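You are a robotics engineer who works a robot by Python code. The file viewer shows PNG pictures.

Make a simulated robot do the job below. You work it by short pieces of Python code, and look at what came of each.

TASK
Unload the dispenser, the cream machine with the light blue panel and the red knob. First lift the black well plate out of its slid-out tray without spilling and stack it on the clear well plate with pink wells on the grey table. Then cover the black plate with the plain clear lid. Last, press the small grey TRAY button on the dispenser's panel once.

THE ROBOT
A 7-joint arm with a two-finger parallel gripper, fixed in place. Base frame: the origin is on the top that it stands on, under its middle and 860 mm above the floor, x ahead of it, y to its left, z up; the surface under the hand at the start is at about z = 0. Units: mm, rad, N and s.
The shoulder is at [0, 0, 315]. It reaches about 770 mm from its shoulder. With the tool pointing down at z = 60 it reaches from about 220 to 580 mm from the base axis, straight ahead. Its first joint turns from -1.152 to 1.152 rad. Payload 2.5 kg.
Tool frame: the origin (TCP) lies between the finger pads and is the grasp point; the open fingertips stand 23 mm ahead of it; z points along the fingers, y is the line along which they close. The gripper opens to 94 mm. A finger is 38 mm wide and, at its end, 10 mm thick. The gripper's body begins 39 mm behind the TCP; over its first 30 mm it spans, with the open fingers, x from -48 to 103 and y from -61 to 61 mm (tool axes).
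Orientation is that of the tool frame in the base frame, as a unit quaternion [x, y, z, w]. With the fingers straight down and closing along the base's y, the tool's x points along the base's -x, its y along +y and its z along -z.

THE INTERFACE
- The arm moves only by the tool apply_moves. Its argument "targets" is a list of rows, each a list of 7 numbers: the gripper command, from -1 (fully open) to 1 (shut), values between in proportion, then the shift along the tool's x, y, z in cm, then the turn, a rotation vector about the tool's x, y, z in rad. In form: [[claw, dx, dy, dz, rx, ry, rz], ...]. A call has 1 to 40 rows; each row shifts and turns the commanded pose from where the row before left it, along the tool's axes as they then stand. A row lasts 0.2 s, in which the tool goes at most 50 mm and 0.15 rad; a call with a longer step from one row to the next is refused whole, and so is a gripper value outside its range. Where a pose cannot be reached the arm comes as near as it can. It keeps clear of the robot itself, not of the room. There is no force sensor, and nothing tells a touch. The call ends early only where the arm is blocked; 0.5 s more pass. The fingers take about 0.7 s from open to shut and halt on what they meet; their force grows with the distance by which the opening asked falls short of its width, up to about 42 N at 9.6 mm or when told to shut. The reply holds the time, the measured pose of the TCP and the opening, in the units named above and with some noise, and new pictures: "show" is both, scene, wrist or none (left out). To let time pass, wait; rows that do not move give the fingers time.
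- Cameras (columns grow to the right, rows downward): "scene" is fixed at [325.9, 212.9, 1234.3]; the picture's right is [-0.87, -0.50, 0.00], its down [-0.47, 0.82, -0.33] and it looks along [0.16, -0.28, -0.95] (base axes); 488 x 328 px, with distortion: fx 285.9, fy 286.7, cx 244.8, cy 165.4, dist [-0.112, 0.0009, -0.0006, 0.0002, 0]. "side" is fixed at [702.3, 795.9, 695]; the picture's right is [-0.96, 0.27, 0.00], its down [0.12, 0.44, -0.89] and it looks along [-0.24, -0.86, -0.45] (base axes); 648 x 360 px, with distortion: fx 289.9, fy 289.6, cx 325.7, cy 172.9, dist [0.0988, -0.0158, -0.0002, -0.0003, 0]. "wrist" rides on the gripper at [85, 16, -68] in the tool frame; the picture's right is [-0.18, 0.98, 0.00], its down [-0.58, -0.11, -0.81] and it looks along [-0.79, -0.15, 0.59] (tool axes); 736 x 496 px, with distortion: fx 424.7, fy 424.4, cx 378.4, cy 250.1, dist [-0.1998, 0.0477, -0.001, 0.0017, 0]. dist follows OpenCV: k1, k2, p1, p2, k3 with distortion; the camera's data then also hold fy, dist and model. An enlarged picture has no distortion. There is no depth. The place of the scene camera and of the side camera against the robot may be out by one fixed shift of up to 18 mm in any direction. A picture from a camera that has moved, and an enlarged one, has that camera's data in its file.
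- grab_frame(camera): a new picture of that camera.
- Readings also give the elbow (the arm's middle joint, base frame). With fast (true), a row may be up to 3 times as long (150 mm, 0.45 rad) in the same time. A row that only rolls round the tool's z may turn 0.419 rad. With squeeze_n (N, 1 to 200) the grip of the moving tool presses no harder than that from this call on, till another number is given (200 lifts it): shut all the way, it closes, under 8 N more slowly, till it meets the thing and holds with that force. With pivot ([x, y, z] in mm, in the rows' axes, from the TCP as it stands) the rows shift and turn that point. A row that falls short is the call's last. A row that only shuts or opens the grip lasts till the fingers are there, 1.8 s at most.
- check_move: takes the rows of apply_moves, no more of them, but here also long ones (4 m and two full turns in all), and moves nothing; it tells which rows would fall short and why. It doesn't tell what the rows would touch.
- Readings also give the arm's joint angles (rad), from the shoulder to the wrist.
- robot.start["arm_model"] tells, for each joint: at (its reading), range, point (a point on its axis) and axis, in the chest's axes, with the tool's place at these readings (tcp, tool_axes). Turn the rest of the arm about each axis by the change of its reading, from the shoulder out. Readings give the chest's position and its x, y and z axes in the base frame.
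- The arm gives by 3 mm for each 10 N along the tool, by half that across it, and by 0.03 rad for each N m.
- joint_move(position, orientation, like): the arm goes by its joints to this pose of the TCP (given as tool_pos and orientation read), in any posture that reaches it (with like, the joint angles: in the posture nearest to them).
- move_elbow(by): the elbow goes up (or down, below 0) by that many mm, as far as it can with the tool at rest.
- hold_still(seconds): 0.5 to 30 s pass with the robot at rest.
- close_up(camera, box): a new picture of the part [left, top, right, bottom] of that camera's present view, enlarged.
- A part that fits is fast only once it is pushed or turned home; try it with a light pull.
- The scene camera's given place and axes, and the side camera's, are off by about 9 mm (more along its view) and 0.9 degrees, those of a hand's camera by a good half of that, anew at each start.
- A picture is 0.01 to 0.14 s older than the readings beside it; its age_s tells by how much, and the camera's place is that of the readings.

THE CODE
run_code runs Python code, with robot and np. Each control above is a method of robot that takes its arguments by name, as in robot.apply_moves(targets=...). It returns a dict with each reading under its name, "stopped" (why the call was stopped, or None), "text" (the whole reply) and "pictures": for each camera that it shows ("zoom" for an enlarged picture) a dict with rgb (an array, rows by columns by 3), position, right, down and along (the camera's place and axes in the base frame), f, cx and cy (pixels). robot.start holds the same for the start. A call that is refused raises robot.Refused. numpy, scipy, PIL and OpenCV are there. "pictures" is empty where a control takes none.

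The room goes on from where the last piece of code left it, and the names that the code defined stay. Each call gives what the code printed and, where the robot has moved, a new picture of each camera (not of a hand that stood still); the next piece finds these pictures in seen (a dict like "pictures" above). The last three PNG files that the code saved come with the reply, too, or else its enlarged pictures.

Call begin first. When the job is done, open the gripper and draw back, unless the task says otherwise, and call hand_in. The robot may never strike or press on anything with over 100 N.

Request:
begin()

```text
The code runs in /workdir/runs/start0.
t: 0.0
tool_pos: [329.5, -70.1, 544.4]
orientation: [0.0, 1.0, 0.001, 0.0]
grip_width: 94.1
joint angles: [0.211, 0.094, 0.0, 1.213, 0.0, 1.836, -0.213]
elbow: [55.1, -11.6, 610.9]
chest position: [-0.8, 0.8, 315.2]
chest axes: [[1.0, 0.0004, 0.0], [-0.0004, 1.0, 0.0], [0.0, 0.0, 1.0]]
at 0 s; pictures: scene, wrist, side
```

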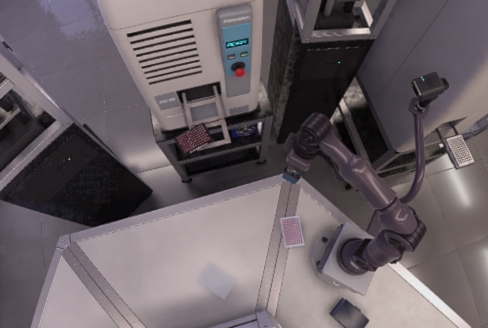

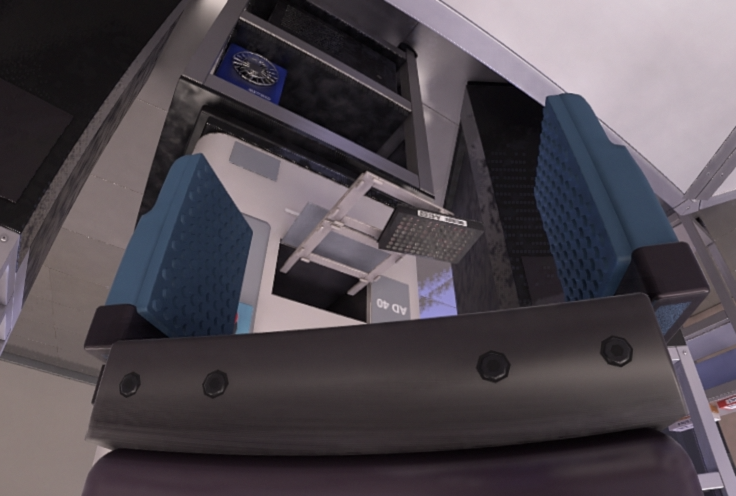

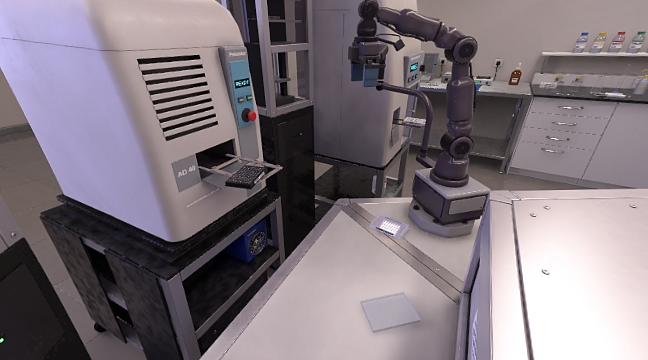

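```python
import numpy as np, cv2
from PIL import Image
print(robot.start.keys())
print(robot.start["arm_model"])
for k,v in robot.start["pictures"].items():
    print(k,{a:b for a,b in v.items() if a!='rgb'})
r=robot.close_up(camera="scene",box=[150,70,270,170])
print(r['text'])
print({a:b for a,b in r['pictures']['zoom'].items() if a!='rgb'}, r['pictures']['zoom']['rgb'].shape)
z1=r['pictures']['zoom']
r=robot.close_up(camera="side",box=[180,130,300,210])
z2=r['pictures']['zoom']
r=robot.close_up(camera="scene",box=[180,190,330,310])
z3=r['pictures']['zoom']
```

```text
dict_keys(['stopped', 'text', 't', 'tool_pos', 'orientation', 'grip_width', 'joint angles', 'elbow', 'chest position', 'chest axes', 'pictures', 'arm_model'])
{'at': [0.21153, 0.09355, -0.0007, 1.21265, 0.0, 1.83539, -0.21258], 'range': [[-1.11701, 1.11701], [-1.46608, 2.05949], [-2.56563, 2.56563], [0.03491, 2.56563], [-2.86234, 2.86234], [-2.00713, 2.00713], [-3.00197, 3.00197]], 'point': [[0.0, 0.0, -115.0], [0.0, 0.0, 0.0], [8.2, -1.8, 89.6], [54.0, -11.6, 296.1], [137.6, -29.6, 347.7], [330.1, -71.1, 401.0], [330.1, -71.1, 337.0]], 'axis': [[0.0, 0.0, -1.0], [0.2099, 0.9777, 0.0], [0.0914, -0.0196, 0.9956], [0.2106, 0.9776, -0.0001], [0.9436, -0.2032, 0.2615], [0.2106, 0.9776, -0.0001], [-0.0001, -0.0001, -1.0]], 'slides': [False, False, False, False, False, False, False], 'tcp': [330.1, -71.1, 230.0], 'tool_axes': [[-1.0, -0.0004, 0.0001], [-0.0004, 1.0, -0.0001], [-0.0001, -0.0001, -1.0]]}
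scene {'position': array([ 325.9,  212.9, 1234.3]), 'right': array([-0.8651, -0.5016,  0.    ]), 'down': array([-0.4742,  0.8178, -0.326 ]), 'along': array([ 0.1635, -0.282 , -0.9454]), 'f': 285.9, 'cx': 244.8, 'cy': 165.4, 'fy': 286.7, 'dist': array([-0.112 ,  0.0009, -0.0006,  0.0002,  0.    ]), 'model': 'radial', 'age_s': 0.067}
wrist {'position': array([245.1, -54.4, 612.6]), 'right': array([ 1.832e-01,  9.831e-01, -1.000e-04]), 'down': array([ 0.5826, -0.1085,  0.8055]), 'along': array([ 0.7918, -0.1477, -0.5926]), 'f': 424.7, 'cx': 378.4, 'cy': 250.1, 'fy': 424.4, 'dist': array([-0.1998,  0.0477, -0.001 ,  0.0017,  0.    ]), 'model': 'radial', 'age_s': 0.037}
side {'position': array([702.3, 795.9, 695. ]), 'right': array([-0.9637,  0.2671,  0.    ]), 'down': array([ 0.1214,  0.438 , -0.8907]), 'along': array([-0.2379, -0.8584, -0.4545]), 'f': 289.9, 'cx': 325.7, 'cy': 172.9, 'fy': 289.6, 'dist': array([ 0.0988, -0.0158, -0.0002, -0.0003,  0.    ]), 'model': 'radial', 'age_s': 0.121}
3.20 times; it has an f, cx and cy of its own
{'position': array([ 325.9,  212.9, 1234.3]), 'right': array([-0.8651, -0.5016,  0.    ]), 'down': array([-0.4742,  0.8178, -0.326 ]), 'along': array([ 0.1635, -0.282 , -0.9454]), 'f': 915.2, 'cx': 358.8, 'cy': 312.3, 'age_s': 0.067} (327, 488, 3)
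at 0 s; pictures: 002_zoom.png, 003_zoom.png, 004_zoom.png
```

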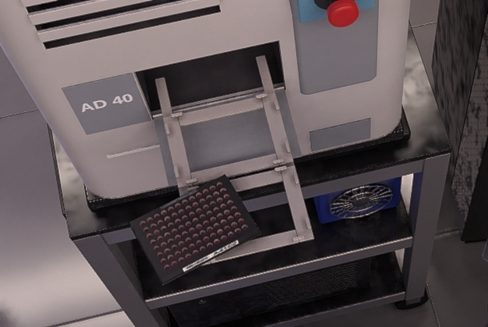

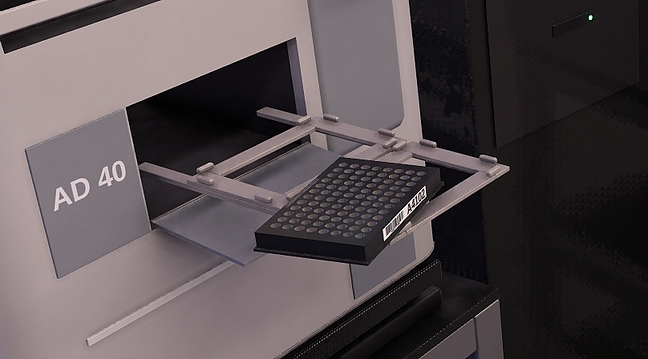

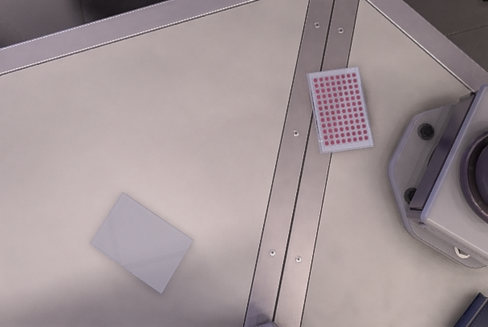

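```python
from scipy.spatial.transform import Rotation as Rot
from scipy.optimize import least_squares
np.set_printoptions(precision=3,suppress=True,linewidth=160)
def K_of(p): return np.array([[p['f'],0,p['cx']],[0,p.get('fy',p['f']),p['cy']],[0,0,1.]])
def R_of(p): return np.array([p['right'],p['down'],p['along']],float)
def ray(p,uv):
    d=p.get('dist',None)
    uv=np.array(uv,float).reshape(1,1,2)
    n=cv2.undistortPointsIter(uv,K_of(p),np.zeros(5) if d is None else np.array(d,float),None,None,(3,100,1e-10))[0,0]
    v=R_of(p).T@np.array([n[0],n[1],1.])
    return np.array(p['position'],float),v/np.linalg.norm(v)
def proj(p,X):
    X=np.atleast_2d(np.array(X,float))
    c=(X-np.array(p['position']))@R_of(p).T
    d=p.get('dist',None)
    uv,_=cv2.projectPoints(c.reshape(-1,1,3),np.zeros(3),np.zeros(3),K_of(p),np.zeros(5) if d is None else np.array(d,float))
    return uv[:,0]
def onz(p,uv,z):
    o,v=ray(p,uv); return o+v*(z-o[2])/v[2]
def tri(obs):
    A=np.zeros((3,3));b=np.zeros(3);rs=[]
    for p,uv in obs:
        o,v=ray(p,uv);M=np.eye(3)-np.outer(v,v);A+=M;b+=M@o;rs.append((o,M))
    X=np.linalg.solve(A,b)
    return X,[round(float(np.linalg.norm(M@(X-o))),1) for o,M in rs]
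def zoom(cam,box):
    return robot.close_up(camera=cam,box=box)['pictures']['zoom']
def save(p,name,s=1):
    im=p['rgb'] if isinstance(p,dict) else p
    if s!=1: im=cv2.resize(im,None,fx=s,fy=s,interpolation=cv2.INTER_CUBIC)
    Image.fromarray(im).save(name)
za=zoom("scene",[165,110,240,165]); save(za,'a.png',2)
zb=zoom("side",[205,145,295,200]); save(zb,'b.png',2)
zc=zoom("wrist",[340,160,500,280]); save(zc,'c.png',1.5)
```

```text
at 0 s; pictures: a.png, b.png, c.png
```

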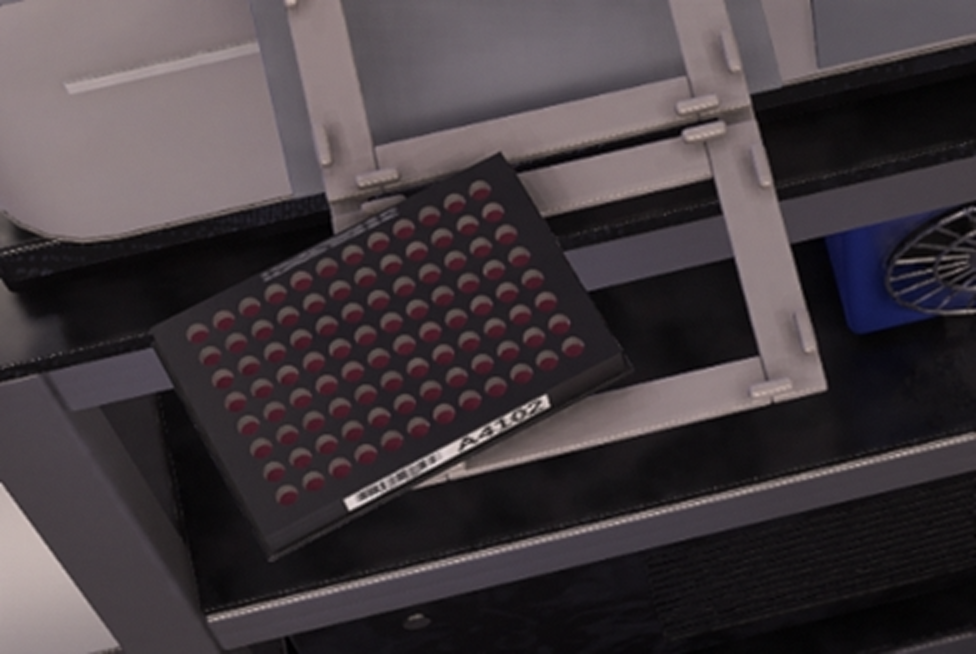

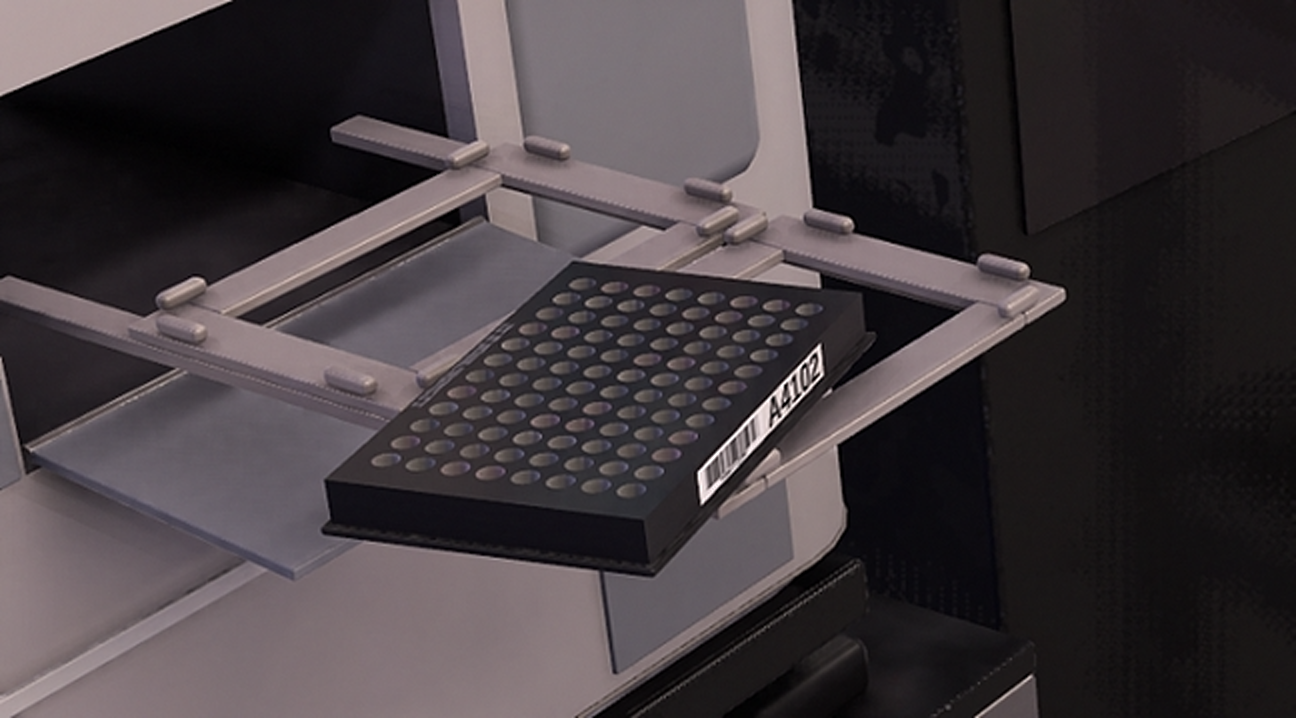

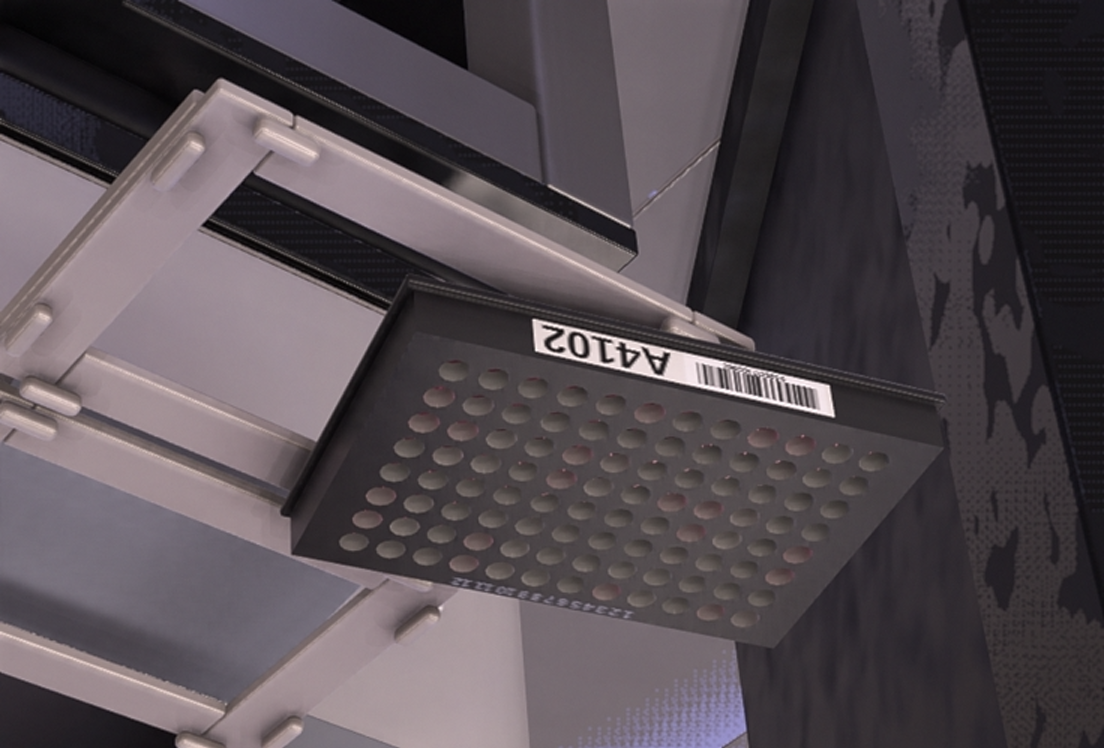

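```python
def u(pt,s): return ((pt[0]+.5)/s-.5,(pt[1]+.5)/s-.5)
P={'A':[(152,330),(326,478),(770,647)],'B':[(501,153),(573,261),(292,555)],'C':[(622,350),(862,293),(413,333)],'D':[(270,535),(644,520),(944,447)],
'wA':[(197,332),(385,460),(744,619)],'wB':[(479,189),(583,285),(353,542)],'wC':[(573,346),(807,309),(453,371)],'wD':[(287,495),(631,490),(874,461)],
'trayC':[(826,387),(1065,289),(220,80)],'pin1':[(771,388),(1019,301),(287,145)],'pin2':[(804,330),(1003,265),(178,163)],'pin3':[(703,130),(746,227),(50,395)]}
X={}
for k,(a,b,c) in P.items():
    X[k],e=tri([(za,u(a,2)),(zb,u(b,2)),(zc,u(c,1.5))]); print(k,X[k],e, tri([(za,u(a,2)),(zb,u(b,2))]))
for a,b in ['AB','BC','CD','DA']: print(a,b,np.linalg.norm(X[a]-X[b]),np.linalg.norm(X['w'+a]-X['w'+b]))
zd=zoom("scene",[255,205,330,260]); save(zd,'a.png',2)
ze=zoom("side",[350,200,440,250]); save(ze,'b.png',2)
zf=zoom("scene",[200,0,290,90]); save(zf,'c.png',2)
```

```text
A [782.664 -38.66  259.572] [2.3, 8.2, 7.2] (array([783.929, -40.034, 263.311]), [4.7, 4.7])
B [ 722.51  -146.6    259.557] [3.8, 8.3, 6.5] (array([ 723.668, -148.771,  262.131]), [5.5, 5.5])
C [ 650.845 -107.515  259.674] [3.0, 8.0, 6.5] (array([ 652.261, -109.519,  262.182]), [5.0, 5.0])
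D [710.884   1.007 259.693] [2.5, 8.0, 7.6] (array([712.729,  -1.461, 262.35 ]), [4.5, 4.5])
wA [769.587 -44.755 259.563] [2.4, 7.9, 7.5] (array([771.02 , -46.646, 262.952]), [4.3, 4.3])
wB [ 720.932 -132.049  259.231] [3.2, 7.9, 6.8] (array([ 722.176, -134.241,  261.918]), [4.9, 4.9])
wC [ 665.129 -101.064  259.538] [3.1, 8.4, 6.8] (array([ 666.599, -102.89 ,  262.453]), [5.3, 5.3])
wD [713.447 -13.479 259.793] [1.8, 8.1, 7.5] (array([715.08 , -14.866, 263.523]), [4.4, 4.4])
trayC [ 594.133 -136.83   239.166] [3.0, 9.2, 7.2] (array([ 595.93 , -138.305,  242.43 ]), [5.8, 5.8])
pin1 [ 608.398 -126.027  243.302] [3.4, 8.3, 6.2] (array([ 609.853, -127.932,  245.573]), [5.5, 5.5])
pin2 [ 609.704 -148.673  243.394] [3.3, 8.6, 6.5] (array([ 611.19 , -150.468,  246.05 ]), [5.5, 5.5])
pin3 [ 676.166 -193.368  242.643] [3.7, 8.5, 6.9] (array([ 677.402, -195.516,  245.42 ]), [5.5, 5.5])
A B 123.56968439357618 99.93901198164826
B C 81.63008508758382 63.82910648067583
C D 124.02240997553696 100.02969308891245
D A 82.01090332977172 64.2648219941823
at 0 s; pictures: a.png, b.png, c.png
```

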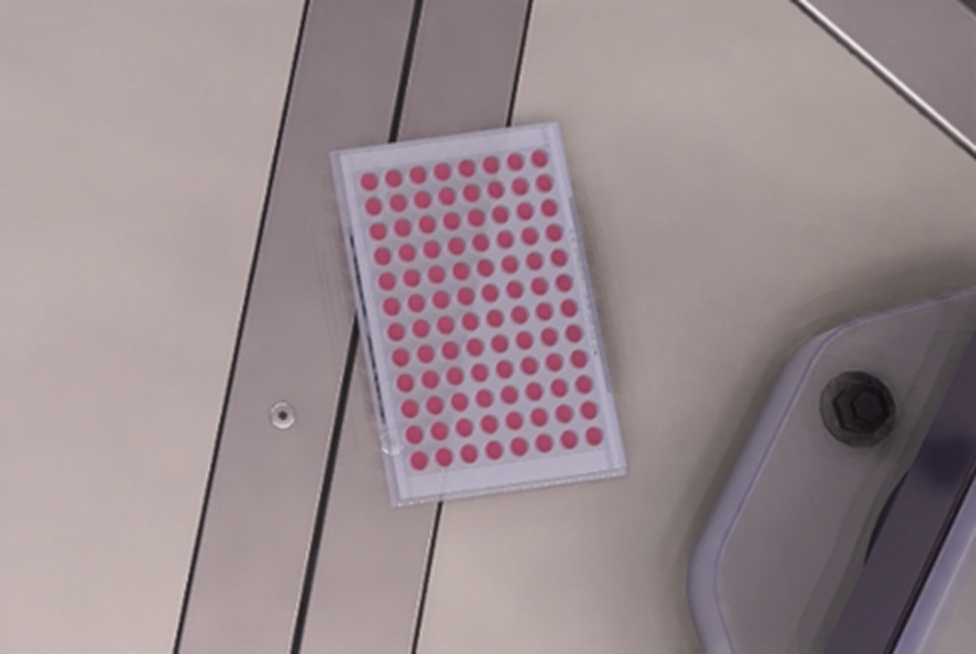

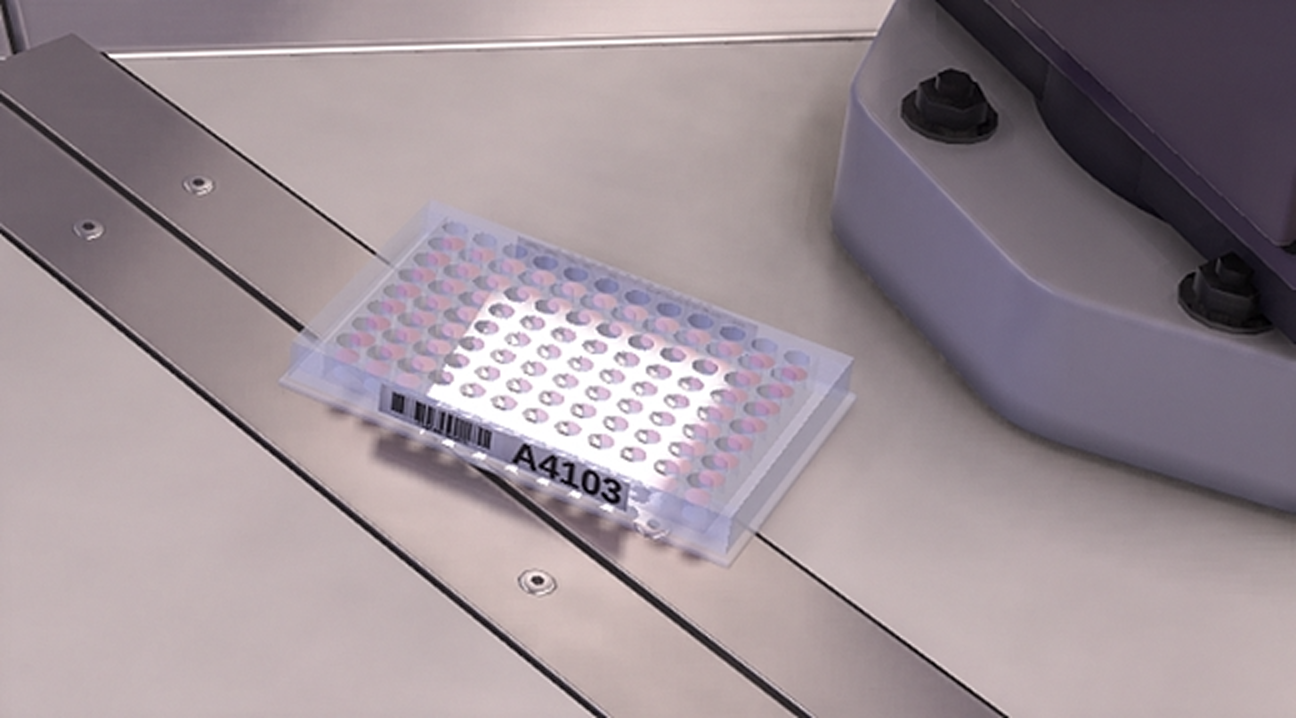

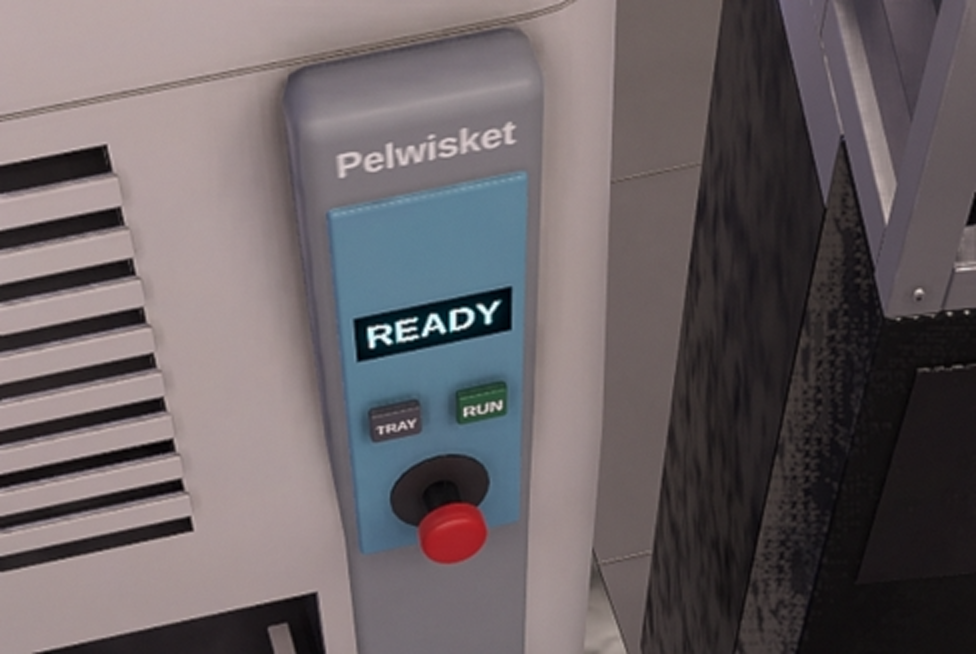

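```python
S=robot.start['pictures']['scene'];SD=robot.start['pictures']['side']
print('clear', [tri([(zd,u(a,2)),(ze,u(b,2))]) for a,b in [((331,152),(281,382)),((393,506),(727,565)),((627,473),(856,396)),((283,414),(537,582))]])
for n,a in dict(apex=(301,176),e1=(60,236),e2=(410,270),e3=(488,328),seam=(268,305)).items(): print(n,onz(S,a,0))
print('lid',[onz(z3,a,8) for a in [(123,192),(193,240),(162,293),(91,243)]])
save(robot.grab_frame(camera='scene')['pictures']['scene'],'a.png',3)
save(robot.grab_frame(camera='side')['pictures']['side'],'b.png',2.3)
zg=zoom('scene',[170,260,330,328]);save(zg,'c.png',2)
```

```text
clear [(array([295.552, -26.174,   3.417]), [7.4, 7.4]), (array([217.238,  74.467,   4.864]), [7.7, 7.7]), (array([149.931,  21.501,   4.367]), [8.4, 8.4]), (array([266.086,  66.316,   3.82 ]), [7.1, 7.1])]
apex [ 293.755 -239.109    0.   ]
e1 [1085.699  545.938    0.   ]
e2 [-309.355 -101.       0.   ]
e3 [-776.906  -36.91     0.   ]
seam [162.537 309.2     0.   ]
lid [array([451.593, 285.396,   8.   ]), array([321.529, 290.324,   8.   ]), array([324.148, 376.982,   8.   ]), array([454.339, 372.247,   8.   ])]
at 0 s; pictures: a.png, b.png, c.png
```

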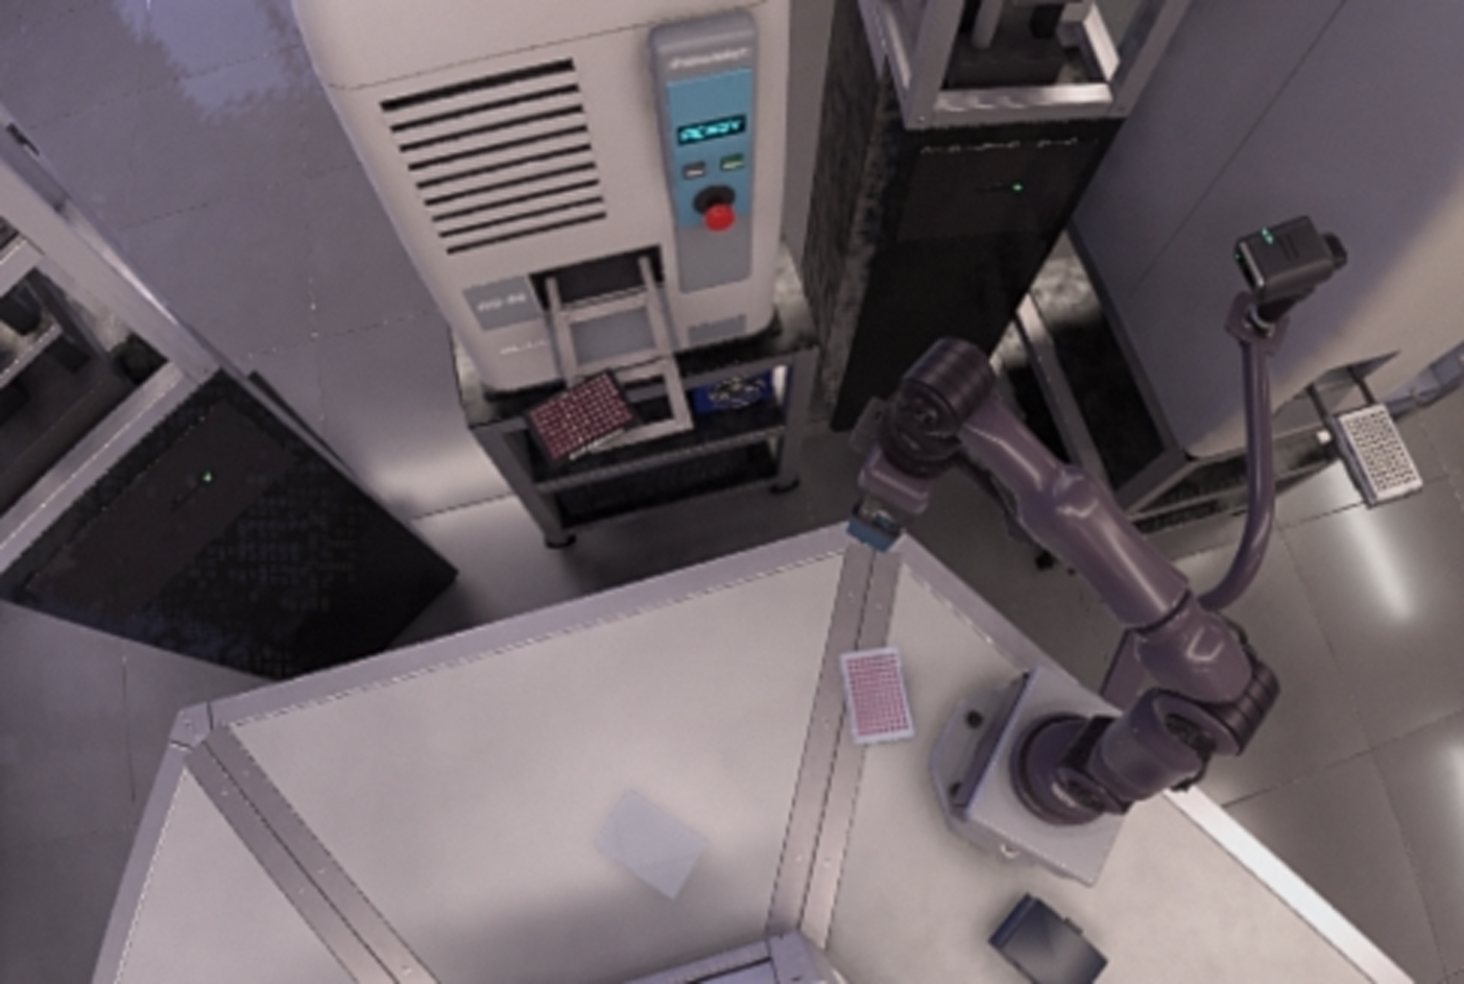

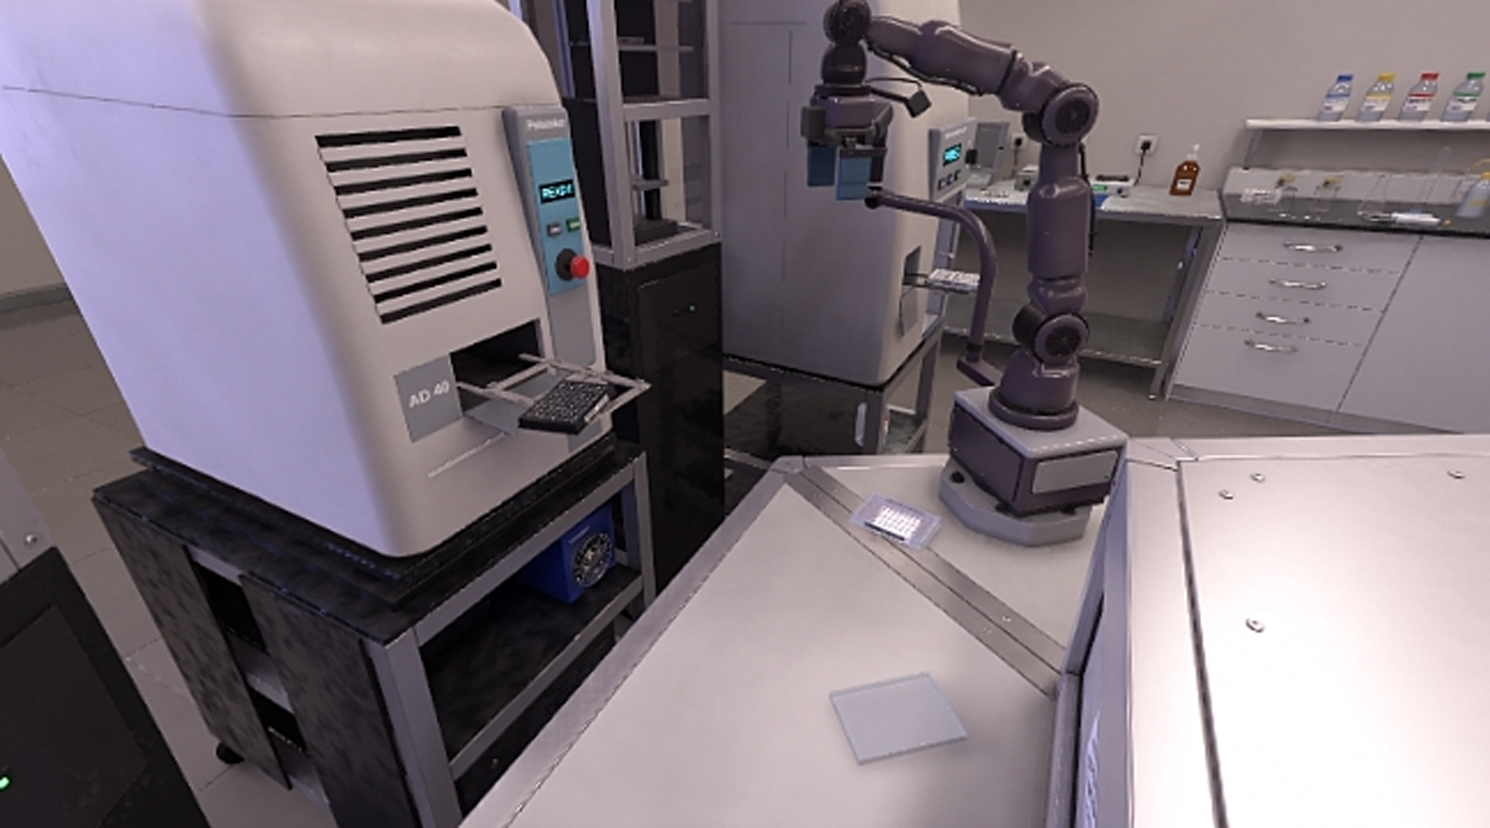

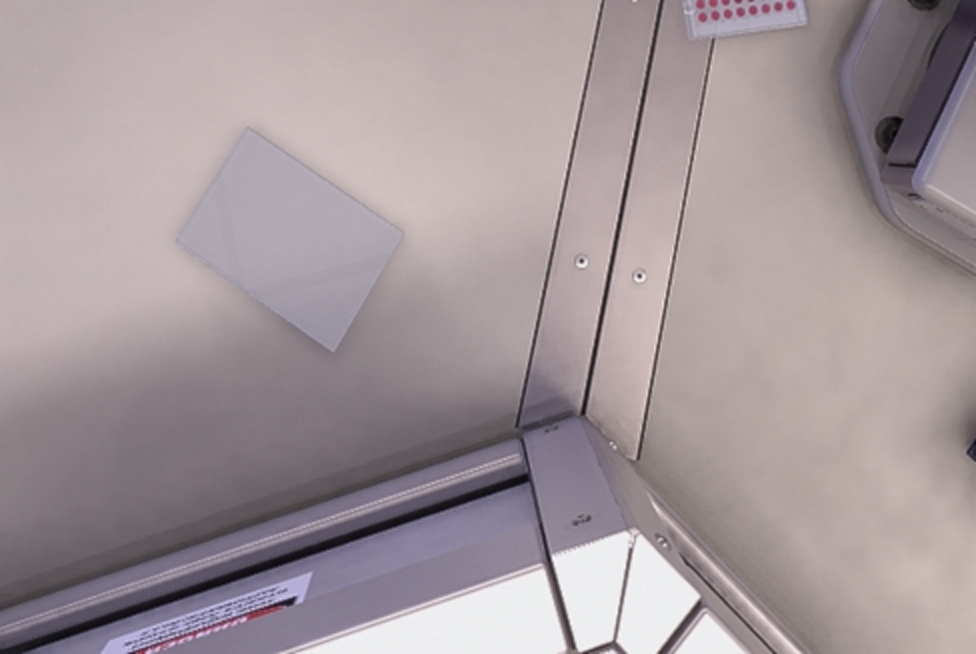

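```python
zh=zoom('side',[420,160,640,320]);save(zh,'a.png',2)
zi=zoom('side',[200,30,300,140]);save(zi,'b.png',2)
for s in [(1128,437),(1170,437),(1178,462),(1128,460)]:
    print(s,tri([(zg,u((632,532),2)),(SD,u(s,2.3))]))
print(tri([(zg,u((583,415),2)),(SD,u((1063,672),2.3))]))
print('apex',tri([(S,u((890,528),3)),(SD,u((785,457),2.3))]))
```

```text
(1128, 437) (array([168.149, 323.409, 345.801]), [6.3, 6.3])
(1170, 437) (array([156.389, 334.674, 351.428]), [10.8, 10.8])
(1178, 462) (array([149.224, 340.562, 325.374]), [14.2, 14.2])
(1128, 460) (array([163.388, 326.766, 319.631]), [6.3, 6.3])
(array([166.889, 323.345,  11.828]), [5.7, 5.7])
apex (array([ 328.462, -235.391,    6.084]), [17.1, 17.1])
at 0 s; pictures: a.png, b.png
```

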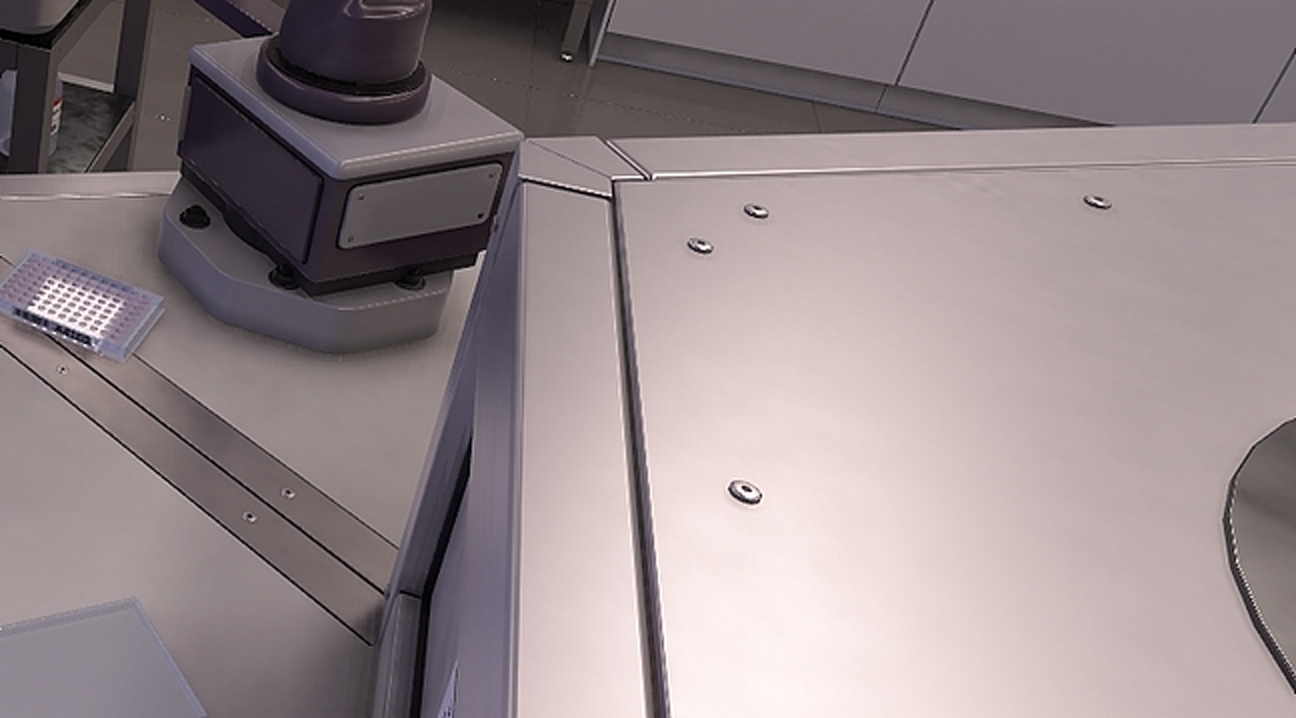

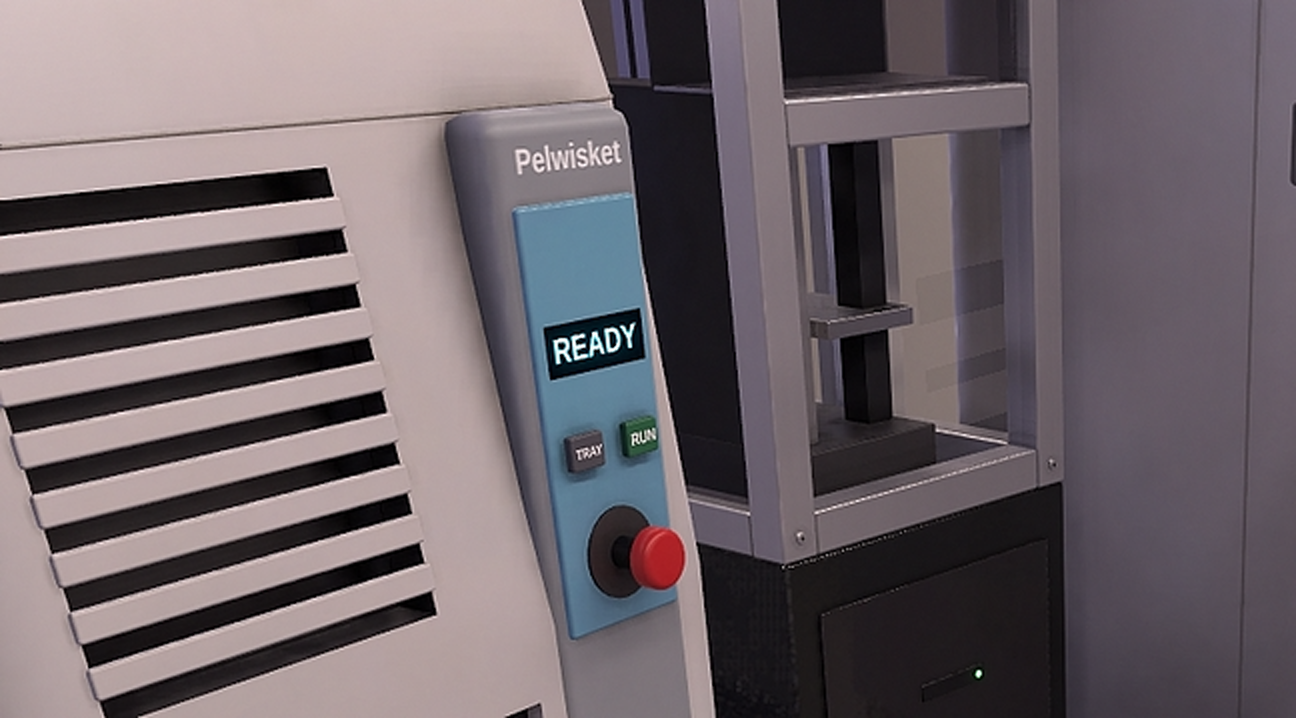

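```python
AM=robot.start['arm_model']
q0=np.array(AM['at']);pts=np.array(AM['point']);axs=np.array(AM['axis']);axs/=np.linalg.norm(axs,axis=1)[:,None]
RNG=np.array(AM['range']);tcp0=np.array(AM['tcp']);TA=np.array(AM['tool_axes']).T
def fk(q,full=False):
    R=np.eye(3);t=np.zeros(3);J=[]
    for i in range(7):
        J.append(R@pts[i]+t+[0,0,315])
        Ri=Rot.from_rotvec(axs[i]*(q[i]-q0[i])).as_matrix()
        t=R@(pts[i]-Ri@pts[i])+t;R=R@Ri
    p=R@tcp0+t+[0,0,315]
    return (p,R@TA,np.array(J)) if full else (p,R@TA)
def ik(p,R,seed,w=0.3):
    seed=np.clip(np.array(seed,float),RNG[:,0]+1e-3,RNG[:,1]-1e-3)
    def f(q):
        a,B=fk(q);return np.r_[a-p,200*Rot.from_matrix(R.T@B).as_rotvec(),w*(q-seed)]
    s=least_squares(f,seed,bounds=(RNG[:,0],RNG[:,1]))
    return s.x,float(np.linalg.norm(s.fun[:6]))
def Rpinch(az):
    a=np.radians(az);z=np.array([np.cos(a),np.sin(a),0]);y=np.array([0,0,1.]);return np.c_[np.cross(y,z),y,z]
def Rgrip(az,pitch,flip=False):
    a=np.radians(az);p=np.radians(pitch)
    z=np.array([np.cos(a)*np.cos(p),np.sin(a)*np.cos(p),-np.sin(p)]);y=np.array([-np.sin(a),np.cos(a),0])
    if flip:y=-y
    return np.c_[np.cross(y,z),y,z]
print(fk(q0))
def tryik(n,p,R,seeds):
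    best=None
    for s in seeds:
        q,e=ik(np.array(p,float),R,s)
        m=np.min(np.minimum(q-RNG[:,0],RNG[:,1]-q))
        print(n,q,round(e,1),'margin',round(m,2),'elbow',fk(q,True)[2][3].round())
for pt in (0,20,45): tryik('width',[700,-105,255],Rgrip(61,pt),[q0])
for az in (-29,-44): tryik('pinch',[702,-12,252],Rpinch(az),[[0,1.1,0,.9,1.5,.6,0],[0,1.1,0,.9,-1.5,-.6,0]])
for az in (135,150,165): tryik('hub',[260,395,352],Rpinch(az),[[-.6,.9,0,1.2,1.5,1.6,0],[-.6,.9,0,1.2,-1.5,-1.6,0],[-.6,.9,0,1.2,-1.5,1.6,0],[-.6,.9,0,1.2,1.5,-1.6,0]])
for az in (-51,129): tryik('stack',[225,25,35],Rgrip(az,90),[q0])
tryik('lid',[388,331,22],Rgrip(0,90),[q0])
print('btn',tri([(zf,u((396,427),2)),(zi,u((589,452),2))]),tri([(zf,u((482,408),2)),(zi,u((642,437),2))]),tri([(zf,u((453,537),2)),(zi,u((662,559),2))]))
for a,b in [((329,214),(514,210)),((526,174),(633,194)),((361,553),(573,638))]: print('panel',tri([(zf,u(a,2)),(zi,u(b,2))]))
```

```text
(array([330.1, -71.1, 545. ]), array([[-1., -0., -0.],
       [-0.,  1., -0.],
       [ 0., -0., -1.]]))
width [ 0.424  1.58   0.473  0.182  1.133  1.243 -1.747] 52.0 margin 0.15 elbow [ 278. -112.  288.]
width [ 0.404  1.493  0.408  0.182  0.835  1.216 -1.599] 50.9 margin 0.15 elbow [ 281. -108.  313.]
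width [ 0.355  1.406  0.495  0.182  0.288  1.223 -1.4  ] 57.6 margin 0.15 elbow [286. -92. 340.]
pinch [-0.281  1.242 -0.344  0.933  1.146 -0.704  0.942] 0.0 margin 0.82 elbow [283.  72. 387.]
pinch [ 0.295  1.485  1.135  0.933  0.186 -1.097  0.328] 0.0 margin 0.57 elbow [294. -63. 329.]
pinch [-0.255  1.41  -0.268  0.554  1.559 -0.929  0.472] 0.0 margin 0.52 elbow [292.  69. 337.]
pinch [ 0.088  1.616  1.34   0.553  0.116 -1.229  0.17 ] 0.0 margin 0.44 elbow [301.   0. 295.]
hub [-0.591  0.728  0.046  1.53   1.446  1.674 -0.69 ] 0.0 margin 0.33 elbow [182. 124. 521.]
hub [-0.664  0.728 -0.059  1.53  -1.646 -1.723  2.446] 0.0 margin 0.28 elbow [174. 134. 521.]
hub [ 0.138  1.57   1.683  1.53  -0.081  0.969  0.136] 0.0 margin 0.49 elbow [301. -14. 318.]
hub [-1.006  2.059 -2.551  1.394  1.28  -2.007 -2.357] 28.7 margin 0.0 elbow [160. 225. 194.]
hub [-0.6    0.859  0.081  1.283  1.301  1.868 -0.598] 0.0 margin 0.14 elbow [201. 140. 490.]
hub [-0.714  0.86  -0.108  1.283 -1.731 -1.952  2.524] 0.0 margin 0.06 elbow [187. 158. 490.]
hub [-0.007  1.431  1.504  1.283  0.159  1.335 -0.025] 0.0 margin 0.63 elbow [297.  29. 355.]
hub [-0.086  1.706  1.826  1.181  2.862 -1.423  3.002] 72.2 margin 0.0 elbow [295.  52. 282.]
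hub [-0.541  1.022  0.313  1.003  1.072  2.007 -0.462] 0.0 margin 0.0 elbow [227. 146. 449.]
hub [-0.541  1.022  0.313  1.004 -2.07  -2.007  2.679] 0.0 margin 0.0 elbow [227. 146. 449.]
hub [-0.199  1.379  1.358  1.003  0.266  1.708 -0.074] 0.0 margin 0.3 elbow [284.  85. 366.]
hub [-0.45   1.58   1.83   0.532  2.862 -2.007  3.002] 64.1 margin 0.0 elbow [259. 154. 319.]
stack [-0.013  0.791  0.093  2.463  0.542 -0.129  0.43 ] 0.0 margin 0.1 elbow [232.   6. 507.]
stack [-0.26   0.795 -0.143  2.463 -0.74  -0.151 -1.357] 0.0 margin 0.1 elbow [226.  56. 506.]
lid [-0.74   1.201 -0.057  1.212  0.08   0.731  0.659] 0.0 margin 0.38 elbow [215. 194. 398.]
btn (array([ 706.062, -343.645,  438.316]), [5.7, 5.7]) (array([ 675.208, -375.945,  437.8  ]), [6.1, 6.1]) (array([ 673.04 , -342.174,  374.791]), [5.5, 5.5])
panel (array([ 728.6  , -335.709,  568.423]), [5.3, 5.3])
panel (array([ 665.027, -398.965,  568.172]), [5.2, 5.2])
panel (array([ 728.197, -333.753,  334.25 ]), [5.9, 5.9])
at 0 s; pictures: none, as the robot has not moved
```

```python
class St: pass
st=St(); st.p=np.array([330.1,-71.1,545.]); st.R=TA.copy(); st.R=Rot.from_matrix(st.R).as_matrix(); st.g=-1.; st.last=None
def meas(r): return np.array(r['tool_pos'],float),Rot.from_quat(r['orientation']).as_matrix()
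def rows_to(p0,R0,p1,R1,g,step,rstep,ease=True):
    rv=Rot.from_matrix(R0.T@R1).as_rotvec()
    n=max(1,int(np.ceil(max(np.linalg.norm(p1-p0)/step,np.linalg.norm(rv)/rstep))))
    if ease and n>=2:
        w=np.r_[0.25,0.5,0.75,np.ones(max(0,n-2)),0.75,0.5,0.25] if n>=3 else np.array([.4,.8,.8,.4])
    else: w=np.ones(n)
    s=np.cumsum(w)/w.sum();rows=[];pp,RR=p0,R0
    for t in s:
        pn=p0+(p1-p0)*t;Rn=R0@Rot.from_rotvec(rv*t).as_matrix()
        rows.append([float(g)]+list(map(float,RR.T@(pn-pp)/10))+list(map(float,Rot.from_matrix(RR.T@Rn).as_rotvec())))
        pp,RR=pn,Rn
    return rows
def rep(r):
    p,R=meas(r);st.last=r
    print('t',r['t'],'pos',p,'err',p-st.p,'rerr',np.degrees(Rot.from_matrix(R@st.R.T).as_rotvec()).round(2),'w',r['grip_width'],'q',np.array(r['joint angles']),'STOP '+str(r['stopped']) if r['stopped'] else '')
def go(p=None,R=None,g=None,step=25,rstep=0.08,quiet=False,check=True,**kw):
    p=st.p.copy() if p is None else np.array(p,float);R=st.R if R is None else R;g=st.g if g is None else g
    rows=rows_to(st.p,st.R,p,R,g,step,rstep)
    for i in range(0,len(rows),40):
        r=robot.apply_moves(targets=rows[i:i+40],show='none',**kw)
        if r['stopped']:
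            print(r['text']);st.p,st.R=meas(r);st.g=g;st.last=r;raise RuntimeError('stopped')
    st.p,st.R,st.g=p,R,g;st.last=r
    if not quiet: rep(r)
    return r
def chk(p,R):
    p=np.array(p,float);rv=Rot.from_matrix(st.R.T@R).as_rotvec()
    rows=rows_to(st.p,st.R,p,R,st.g,45,0.14,False)
    print(robot.check_move(targets=rows)['text'])
def avg(n=5):
    rs=[robot.hold_still(seconds=0.5) for i in range(n)]
    return np.mean([meas(r)[0] for r in rs],0),Rot.from_quat([r['orientation'] for r in rs]).mean().as_matrix()
r=go([520,-60,390],Rgrip(0,90))
print(r['text'])
for i in range(4): rep(robot.hold_still(seconds=0.5))
```

```text
t 3.2 pos [519.4 -58.9 389.8] err [-0.6  1.1 -0.2] rerr [0.11 0.11 0.11] w 94.1 q [ 0.124  0.757  0.023  0.75  -0.016  1.635 -0.11 ] 
t: 3.2
tool_pos: [519.4, -58.9, 389.8]
orientation: [-0.001, 1.0, 0.001, -0.001]
grip_width: 94.1
joint angles: [0.124, 0.757, 0.023, 0.75, -0.016, 1.635, -0.11]
elbow: [222.1, -25.8, 514.4]
joints allow a turn about the tool's z of: [3.316, -3.142]
chest position: [-0.8, 0.8, 315.2]
chest axes: [[1.0, 0.0, 0.0], [0.0, 1.0, 0.0], [0.0, 0.0, 1.0]]
t 3.7 pos [519.3 -59.1 390.1] err [-0.7  0.9  0.1] rerr [0.11 0.   0.  ] w 94.1 q [ 0.126  0.756  0.023  0.752 -0.016  1.634 -0.11 ] 
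t 4.2 pos [519.3 -59.1 390.1] err [-0.7  0.9  0.1] rerr [0.11 0.   0.  ] w 94.1 q [ 0.126  0.754  0.023  0.754 -0.016  1.634 -0.11 ] 
t 4.7 pos [519.3 -59.1 390.1] err [-0.7  0.9  0.1] rerr [0.11 0.   0.  ] w 94.1 q [ 0.126  0.754  0.023  0.754 -0.016  1.634 -0.11 ] 
t 5.2 pos [519.3 -59.1 390.1] err [-0.7  0.9  0.1] rerr [0.11 0.   0.  ] w 94.1 q [ 0.126  0.754  0.023  0.754 -0.016  1.634 -0.11 ]
at 5 s; pictures: scene, wrist, side
```

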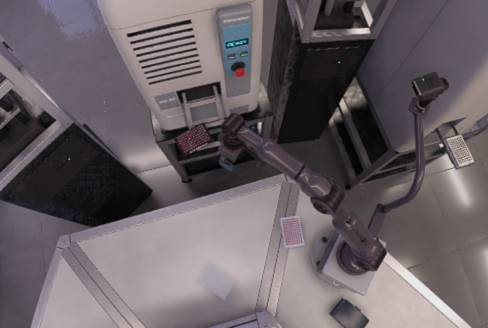

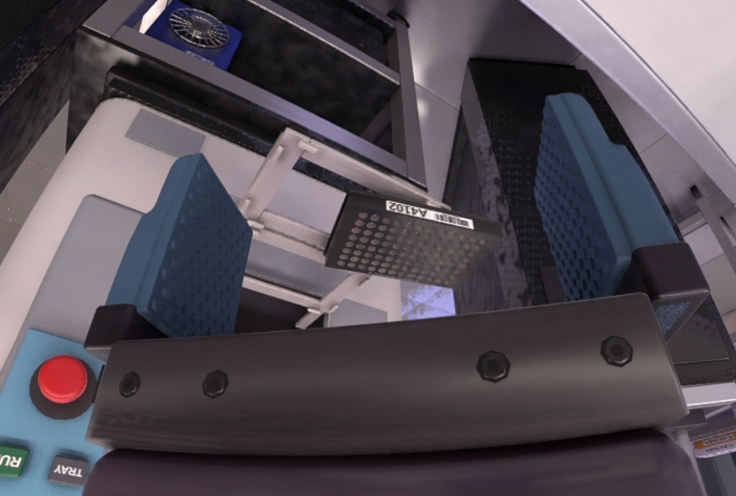

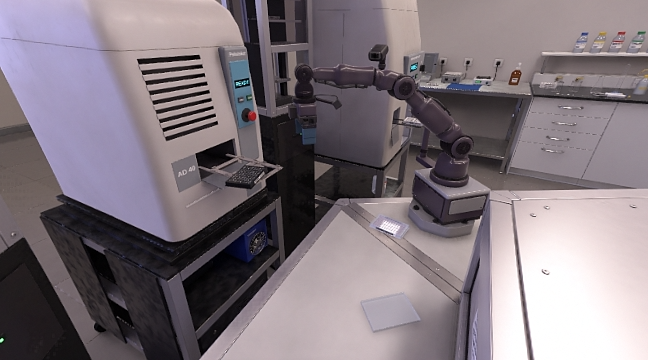

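```python
views=[]
def boxof(cam,Xs,m=15):
    uv=proj(cam,Xs);H,W=cam['rgb'].shape[:2]
    return [int(max(0,uv[:,0].min()-m)),int(max(0,uv[:,1].min()-m)),int(min(W,uv[:,0].max()+m)),int(min(H,uv[:,1].max()+m))]
BC=np.array([X[k] for k in 'ABCD'])
def snap(targets):
    r=robot.hold_still(seconds=0.5)
    w=robot.grab_frame(camera='wrist')['pictures']['wrist']
    v=dict(w=w,pose=meas(r),cmd=(st.p.copy(),st.R.copy()),q=np.array(r['joint angles']),z={})
    for n,Xs in targets.items():
        b=boxof(w,Xs)
        if b[2]-b[0]>20 and b[3]-b[1]>20: v['z'][n]=zoom('wrist',b)
    views.append(v);return v
BTN=np.array([[706,-344,438],[675,-376,438],[673,-342,375.],[720,-330,450]])
v=snap({'black':BC,'btn':BTN})
for k,z in v['z'].items(): print({a:b for a,b in z.items() if a!='rgb'})
print({a:b for a,b in v['w'].items() if a!='rgb'})
p,R=v['pose'];print(R.T@(v['w']['position']-p),R_of(v['w'])@R)
def rectify(cam,c,az,half=(75,55),s=6,Rp=None):
    a=np.radians(az);e1=np.array([np.cos(a),np.sin(a),0]);e2=np.array([-np.sin(a),np.cos(a),0])
    if Rp is not None: e1,e2=Rp[:,0],Rp[:,1]
    U,V=np.meshgrid(np.arange(-half[0]*s,half[0]*s+1)/s,-np.arange(-half[1]*s,half[1]*s+1)/s)
    Xs=np.array(c)+U.reshape(-1,1)*e1+V.reshape(-1,1)*e2
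    if cam.get('dist') is None:
        cc=(Xs-cam['position'])@R_of(cam).T;uv=cc[:,:2]/cc[:,2:]*cam['f']+[cam['cx'],cam['cy']]
    else: uv=proj(cam,Xs)
    m=uv.reshape(U.shape+(2,)).astype(np.float32)
    return cv2.remap(cam['rgb'],m[...,0],m[...,1],cv2.INTER_CUBIC)
save(v['z']['black'],'a.png',1.5);save(rectify(v['z']['black'],BC.mean(0),61),'b.png');save(v['z']['btn'],'c.png')
```

```text
{'position': array([433.1, -44.4, 457.6]), 'right': array([0.183, 0.983, 0.   ]), 'down': array([ 0.581, -0.108,  0.807]), 'along': array([ 0.793, -0.147, -0.591]), 'f': 1480.7, 'cx': 251.7, 'cy': 237.1, 'age_s': 0.041}
{'position': array([433.1, -44.4, 457.6]), 'right': array([0.183, 0.983, 0.   ]), 'down': array([ 0.581, -0.108,  0.807]), 'along': array([ 0.793, -0.147, -0.591]), 'f': 1186.3, 'cx': 1346.7, 'cy': -375.1, 'age_s': 0.041}
{'position': array([433.1, -44.4, 457.6]), 'right': array([0.183, 0.983, 0.   ]), 'down': array([ 0.581, -0.108,  0.807]), 'along': array([ 0.793, -0.147, -0.591]), 'f': 424.7, 'cx': 378.4, 'cy': 250.1, 'fy': 424.4, 'dist': array([-0.2  ,  0.048, -0.001,  0.002,  0.   ]), 'model': 'radial', 'age_s': 0.041}
[ 86.2    14.835 -67.47 ] [[-0.183  0.983  0.002]
 [-0.581 -0.107 -0.807]
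 [-0.793 -0.148  0.591]]
at 6 s; pictures: scene, wrist, side, a.png, b.png, c.png
```

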